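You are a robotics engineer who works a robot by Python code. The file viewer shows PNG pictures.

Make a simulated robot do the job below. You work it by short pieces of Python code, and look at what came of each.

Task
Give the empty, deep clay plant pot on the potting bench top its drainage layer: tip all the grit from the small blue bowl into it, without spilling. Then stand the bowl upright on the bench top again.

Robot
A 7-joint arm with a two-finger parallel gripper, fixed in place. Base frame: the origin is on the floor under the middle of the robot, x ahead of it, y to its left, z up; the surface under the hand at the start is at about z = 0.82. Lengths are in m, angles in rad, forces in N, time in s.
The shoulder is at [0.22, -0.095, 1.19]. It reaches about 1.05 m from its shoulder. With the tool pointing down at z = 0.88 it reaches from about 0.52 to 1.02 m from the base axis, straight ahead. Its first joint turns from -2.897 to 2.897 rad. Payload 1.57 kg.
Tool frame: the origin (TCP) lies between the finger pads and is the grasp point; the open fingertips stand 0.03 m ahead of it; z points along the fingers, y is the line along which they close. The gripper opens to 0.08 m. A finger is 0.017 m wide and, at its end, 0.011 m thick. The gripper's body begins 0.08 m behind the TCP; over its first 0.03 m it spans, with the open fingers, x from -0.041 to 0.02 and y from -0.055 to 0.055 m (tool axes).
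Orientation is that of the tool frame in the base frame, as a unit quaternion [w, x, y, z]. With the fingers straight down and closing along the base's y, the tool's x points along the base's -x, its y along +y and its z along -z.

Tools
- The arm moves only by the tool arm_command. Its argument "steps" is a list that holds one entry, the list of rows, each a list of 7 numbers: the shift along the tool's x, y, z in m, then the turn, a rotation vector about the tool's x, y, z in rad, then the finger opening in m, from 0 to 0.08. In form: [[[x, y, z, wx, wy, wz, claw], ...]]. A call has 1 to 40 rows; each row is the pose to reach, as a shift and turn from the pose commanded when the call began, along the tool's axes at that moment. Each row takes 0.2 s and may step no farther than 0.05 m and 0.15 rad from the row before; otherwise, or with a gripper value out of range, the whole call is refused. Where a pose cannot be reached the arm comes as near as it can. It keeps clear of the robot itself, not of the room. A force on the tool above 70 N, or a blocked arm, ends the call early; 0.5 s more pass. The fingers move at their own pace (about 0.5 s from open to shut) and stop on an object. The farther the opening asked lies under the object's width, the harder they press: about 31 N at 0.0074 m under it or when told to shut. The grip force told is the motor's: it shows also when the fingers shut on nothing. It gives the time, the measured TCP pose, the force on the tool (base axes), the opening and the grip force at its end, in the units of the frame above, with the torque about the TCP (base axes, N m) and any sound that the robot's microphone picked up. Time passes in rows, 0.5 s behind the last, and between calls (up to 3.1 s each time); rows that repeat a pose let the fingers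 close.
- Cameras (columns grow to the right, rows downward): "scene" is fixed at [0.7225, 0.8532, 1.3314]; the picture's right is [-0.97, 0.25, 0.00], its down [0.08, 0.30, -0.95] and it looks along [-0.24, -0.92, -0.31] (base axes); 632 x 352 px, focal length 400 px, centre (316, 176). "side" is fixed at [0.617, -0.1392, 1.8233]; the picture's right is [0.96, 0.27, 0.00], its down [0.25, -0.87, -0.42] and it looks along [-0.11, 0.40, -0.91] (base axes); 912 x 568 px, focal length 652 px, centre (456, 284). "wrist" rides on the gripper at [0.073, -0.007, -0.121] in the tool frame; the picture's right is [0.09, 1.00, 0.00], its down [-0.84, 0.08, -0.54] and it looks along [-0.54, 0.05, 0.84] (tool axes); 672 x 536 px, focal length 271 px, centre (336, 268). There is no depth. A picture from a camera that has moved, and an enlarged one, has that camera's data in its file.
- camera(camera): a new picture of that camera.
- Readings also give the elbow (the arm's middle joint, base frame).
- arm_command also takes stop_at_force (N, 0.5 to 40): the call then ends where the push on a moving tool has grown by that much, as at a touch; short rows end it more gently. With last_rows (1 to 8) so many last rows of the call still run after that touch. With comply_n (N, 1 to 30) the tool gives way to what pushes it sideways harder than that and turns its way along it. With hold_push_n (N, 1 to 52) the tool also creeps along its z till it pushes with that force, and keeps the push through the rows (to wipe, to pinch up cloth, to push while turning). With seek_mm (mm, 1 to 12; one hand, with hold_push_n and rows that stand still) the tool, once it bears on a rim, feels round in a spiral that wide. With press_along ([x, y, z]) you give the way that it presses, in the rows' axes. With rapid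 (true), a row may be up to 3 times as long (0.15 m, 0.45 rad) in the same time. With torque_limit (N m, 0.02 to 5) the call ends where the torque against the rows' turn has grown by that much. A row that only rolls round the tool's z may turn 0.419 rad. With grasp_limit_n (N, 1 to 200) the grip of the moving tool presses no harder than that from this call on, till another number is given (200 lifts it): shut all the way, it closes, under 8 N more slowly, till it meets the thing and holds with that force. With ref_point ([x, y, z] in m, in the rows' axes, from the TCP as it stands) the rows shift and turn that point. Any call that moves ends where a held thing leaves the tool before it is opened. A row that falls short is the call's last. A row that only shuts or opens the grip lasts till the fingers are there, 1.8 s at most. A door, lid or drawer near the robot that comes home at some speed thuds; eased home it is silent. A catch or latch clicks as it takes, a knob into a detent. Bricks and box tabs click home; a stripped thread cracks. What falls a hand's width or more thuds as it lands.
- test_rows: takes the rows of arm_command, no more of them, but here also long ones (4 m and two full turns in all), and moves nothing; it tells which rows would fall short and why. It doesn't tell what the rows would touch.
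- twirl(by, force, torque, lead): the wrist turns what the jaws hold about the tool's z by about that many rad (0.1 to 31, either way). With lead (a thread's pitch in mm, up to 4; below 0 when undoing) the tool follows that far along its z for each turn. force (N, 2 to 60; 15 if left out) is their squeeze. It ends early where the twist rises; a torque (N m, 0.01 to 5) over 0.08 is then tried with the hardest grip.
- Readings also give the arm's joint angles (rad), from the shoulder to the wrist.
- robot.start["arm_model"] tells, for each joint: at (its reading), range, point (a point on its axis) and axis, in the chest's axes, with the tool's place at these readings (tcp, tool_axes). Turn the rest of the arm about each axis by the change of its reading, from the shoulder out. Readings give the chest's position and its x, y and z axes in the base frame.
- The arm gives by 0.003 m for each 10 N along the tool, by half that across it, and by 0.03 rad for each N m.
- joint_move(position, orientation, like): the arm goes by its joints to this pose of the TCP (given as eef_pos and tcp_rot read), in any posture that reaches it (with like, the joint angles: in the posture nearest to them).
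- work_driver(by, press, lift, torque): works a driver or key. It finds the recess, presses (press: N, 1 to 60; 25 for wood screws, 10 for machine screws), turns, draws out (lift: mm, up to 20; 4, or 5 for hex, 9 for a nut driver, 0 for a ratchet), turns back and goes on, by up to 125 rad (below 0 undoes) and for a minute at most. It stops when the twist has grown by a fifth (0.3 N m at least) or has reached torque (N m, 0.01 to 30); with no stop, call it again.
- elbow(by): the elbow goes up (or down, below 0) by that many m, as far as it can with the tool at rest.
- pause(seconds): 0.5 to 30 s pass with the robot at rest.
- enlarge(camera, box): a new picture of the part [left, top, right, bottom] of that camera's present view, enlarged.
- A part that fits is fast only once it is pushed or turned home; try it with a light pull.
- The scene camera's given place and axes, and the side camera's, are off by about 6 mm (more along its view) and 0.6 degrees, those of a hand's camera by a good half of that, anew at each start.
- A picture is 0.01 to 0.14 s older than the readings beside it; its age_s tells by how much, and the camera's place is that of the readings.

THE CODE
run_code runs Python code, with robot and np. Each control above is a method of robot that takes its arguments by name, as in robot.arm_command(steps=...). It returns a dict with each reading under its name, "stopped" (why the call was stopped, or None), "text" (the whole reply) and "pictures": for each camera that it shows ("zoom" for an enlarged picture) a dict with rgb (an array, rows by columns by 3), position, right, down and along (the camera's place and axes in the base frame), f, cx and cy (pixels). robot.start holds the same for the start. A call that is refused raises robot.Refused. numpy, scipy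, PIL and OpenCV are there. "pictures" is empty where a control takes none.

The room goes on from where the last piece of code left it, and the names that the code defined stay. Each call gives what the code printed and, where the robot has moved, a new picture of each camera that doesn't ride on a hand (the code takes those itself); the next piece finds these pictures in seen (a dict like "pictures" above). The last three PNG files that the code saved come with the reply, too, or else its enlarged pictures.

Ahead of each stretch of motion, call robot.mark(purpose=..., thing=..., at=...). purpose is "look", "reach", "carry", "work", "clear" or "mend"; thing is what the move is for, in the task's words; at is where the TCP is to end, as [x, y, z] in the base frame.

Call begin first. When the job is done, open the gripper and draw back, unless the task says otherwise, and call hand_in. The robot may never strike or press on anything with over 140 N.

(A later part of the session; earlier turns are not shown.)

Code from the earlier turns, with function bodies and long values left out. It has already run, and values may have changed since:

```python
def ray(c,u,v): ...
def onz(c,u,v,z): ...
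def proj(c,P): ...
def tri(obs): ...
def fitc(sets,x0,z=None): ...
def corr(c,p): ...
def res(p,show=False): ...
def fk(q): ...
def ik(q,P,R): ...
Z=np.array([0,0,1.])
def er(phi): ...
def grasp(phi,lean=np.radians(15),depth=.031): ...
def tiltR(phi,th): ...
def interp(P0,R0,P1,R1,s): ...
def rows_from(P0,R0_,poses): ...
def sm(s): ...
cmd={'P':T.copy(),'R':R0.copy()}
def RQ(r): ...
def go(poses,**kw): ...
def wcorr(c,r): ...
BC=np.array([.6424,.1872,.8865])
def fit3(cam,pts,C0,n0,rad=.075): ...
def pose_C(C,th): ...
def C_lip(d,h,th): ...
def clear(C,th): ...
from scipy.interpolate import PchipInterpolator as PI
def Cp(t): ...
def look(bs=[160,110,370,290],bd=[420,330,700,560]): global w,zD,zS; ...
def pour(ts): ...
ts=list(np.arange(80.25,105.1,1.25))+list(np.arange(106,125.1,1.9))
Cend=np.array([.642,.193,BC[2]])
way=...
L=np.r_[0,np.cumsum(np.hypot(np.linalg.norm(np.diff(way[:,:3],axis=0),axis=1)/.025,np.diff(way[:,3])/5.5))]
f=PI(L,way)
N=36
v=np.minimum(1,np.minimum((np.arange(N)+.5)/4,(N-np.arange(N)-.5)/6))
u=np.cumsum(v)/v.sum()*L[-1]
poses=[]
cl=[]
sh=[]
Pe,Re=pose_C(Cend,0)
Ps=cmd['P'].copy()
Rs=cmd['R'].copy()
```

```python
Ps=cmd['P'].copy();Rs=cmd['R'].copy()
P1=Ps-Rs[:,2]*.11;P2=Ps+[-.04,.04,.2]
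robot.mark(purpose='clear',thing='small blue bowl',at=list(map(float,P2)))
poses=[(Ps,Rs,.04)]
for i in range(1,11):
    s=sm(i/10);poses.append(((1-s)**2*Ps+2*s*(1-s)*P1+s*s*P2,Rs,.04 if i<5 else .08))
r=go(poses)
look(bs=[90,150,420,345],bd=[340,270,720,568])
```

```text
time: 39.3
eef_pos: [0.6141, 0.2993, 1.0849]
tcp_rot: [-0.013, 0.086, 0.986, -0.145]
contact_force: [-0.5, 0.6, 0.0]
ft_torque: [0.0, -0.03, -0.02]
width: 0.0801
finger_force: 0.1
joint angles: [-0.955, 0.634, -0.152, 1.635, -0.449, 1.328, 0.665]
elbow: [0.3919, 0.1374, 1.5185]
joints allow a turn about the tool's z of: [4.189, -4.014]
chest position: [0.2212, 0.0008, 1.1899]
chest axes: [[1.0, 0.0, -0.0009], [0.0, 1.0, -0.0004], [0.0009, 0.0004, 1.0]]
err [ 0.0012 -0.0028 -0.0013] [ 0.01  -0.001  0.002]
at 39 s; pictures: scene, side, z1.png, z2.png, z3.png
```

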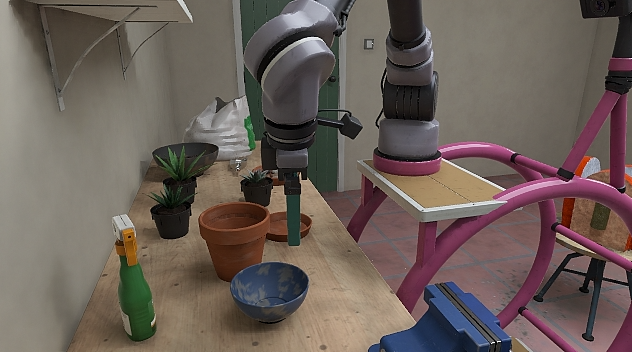

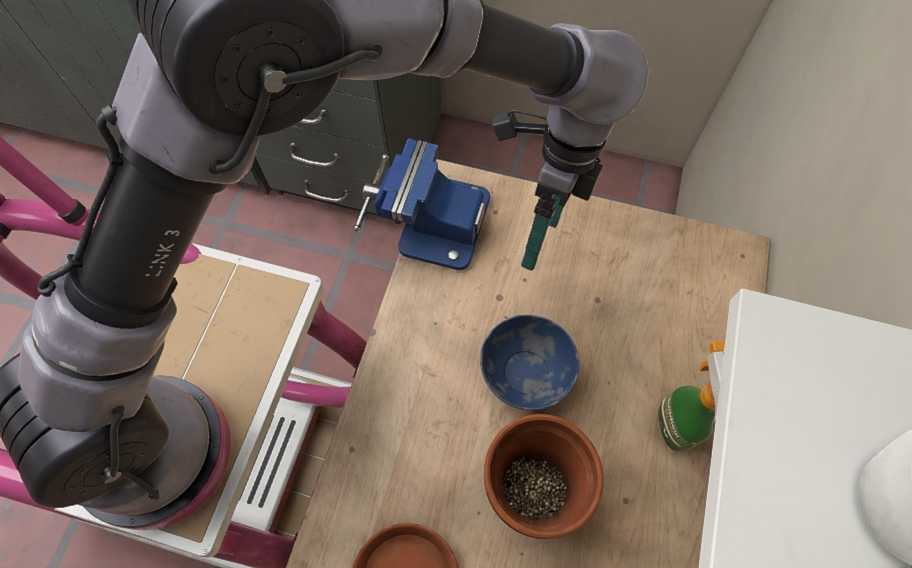

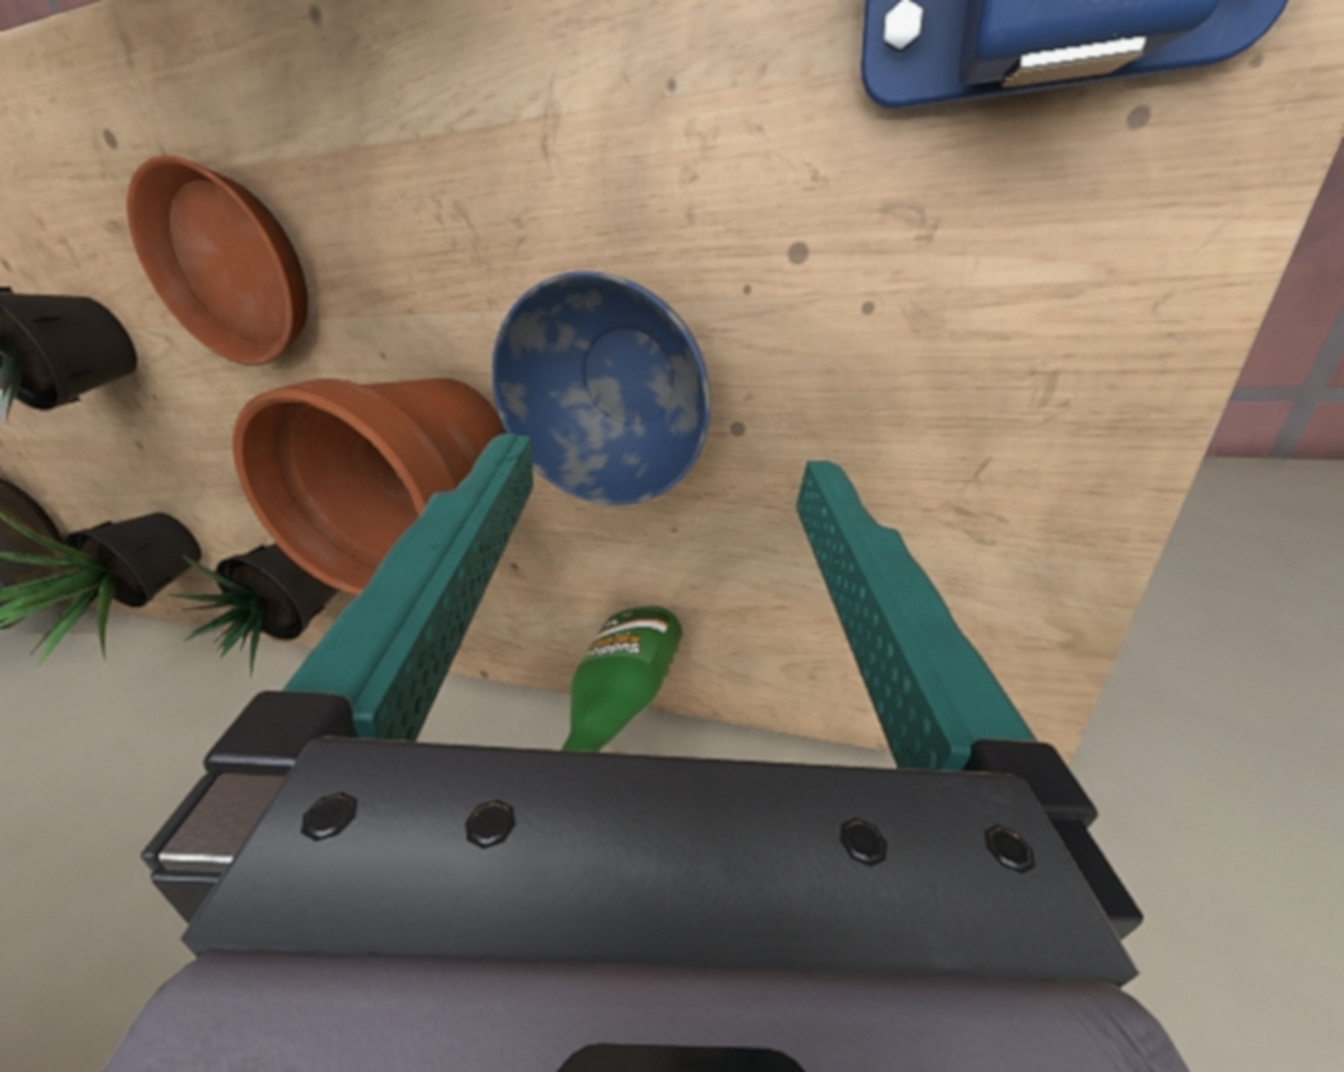

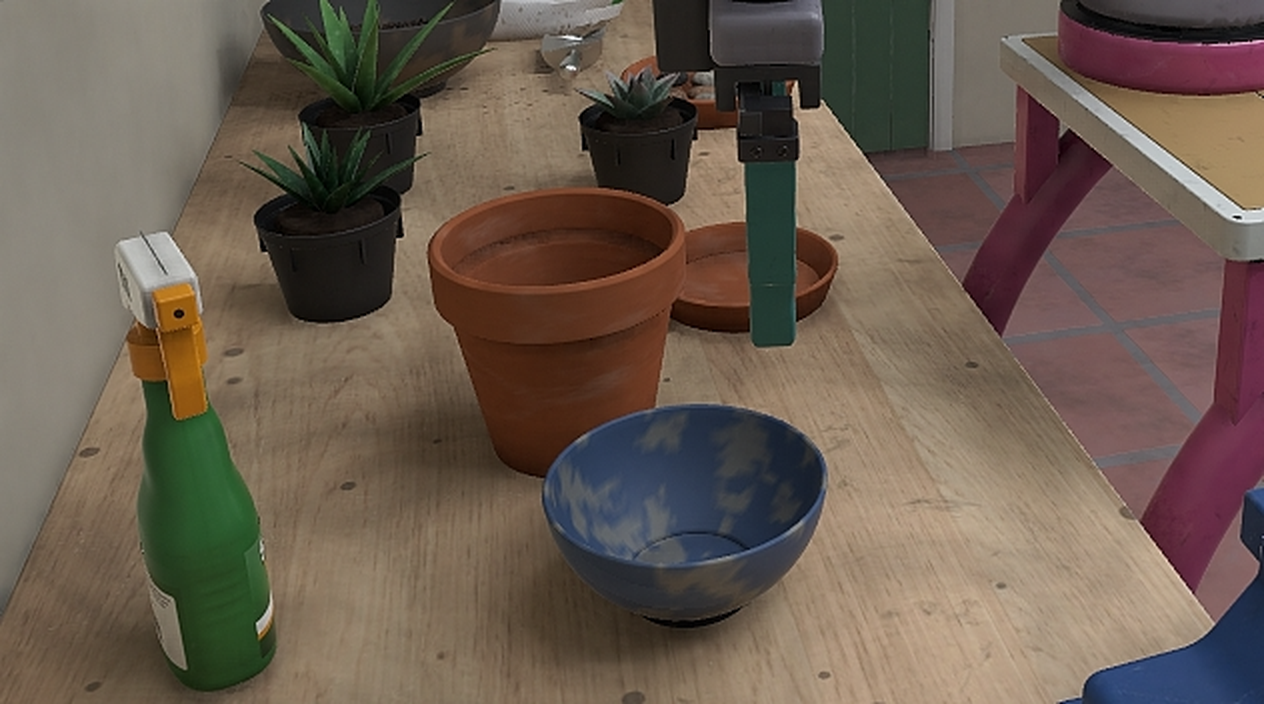

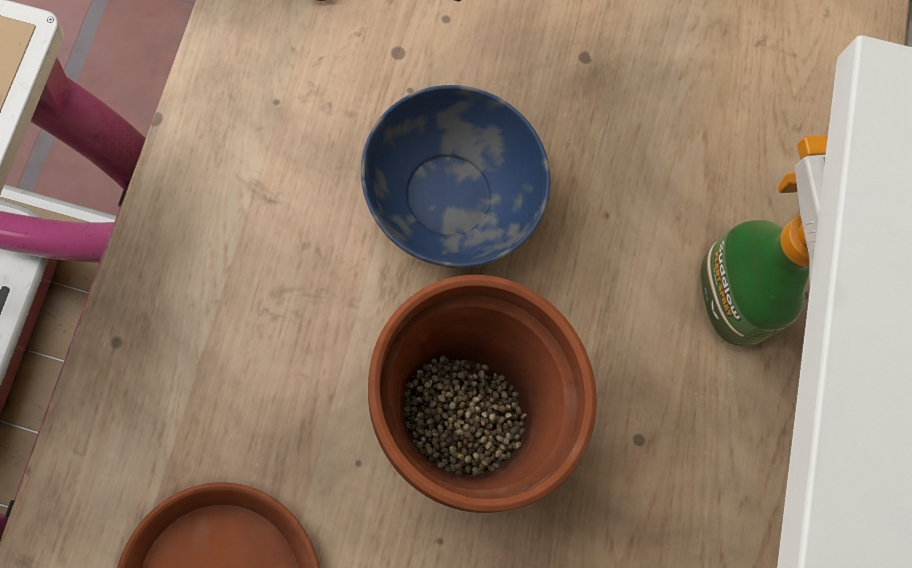

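Request:
hand_in()

```text
Handed in.
```

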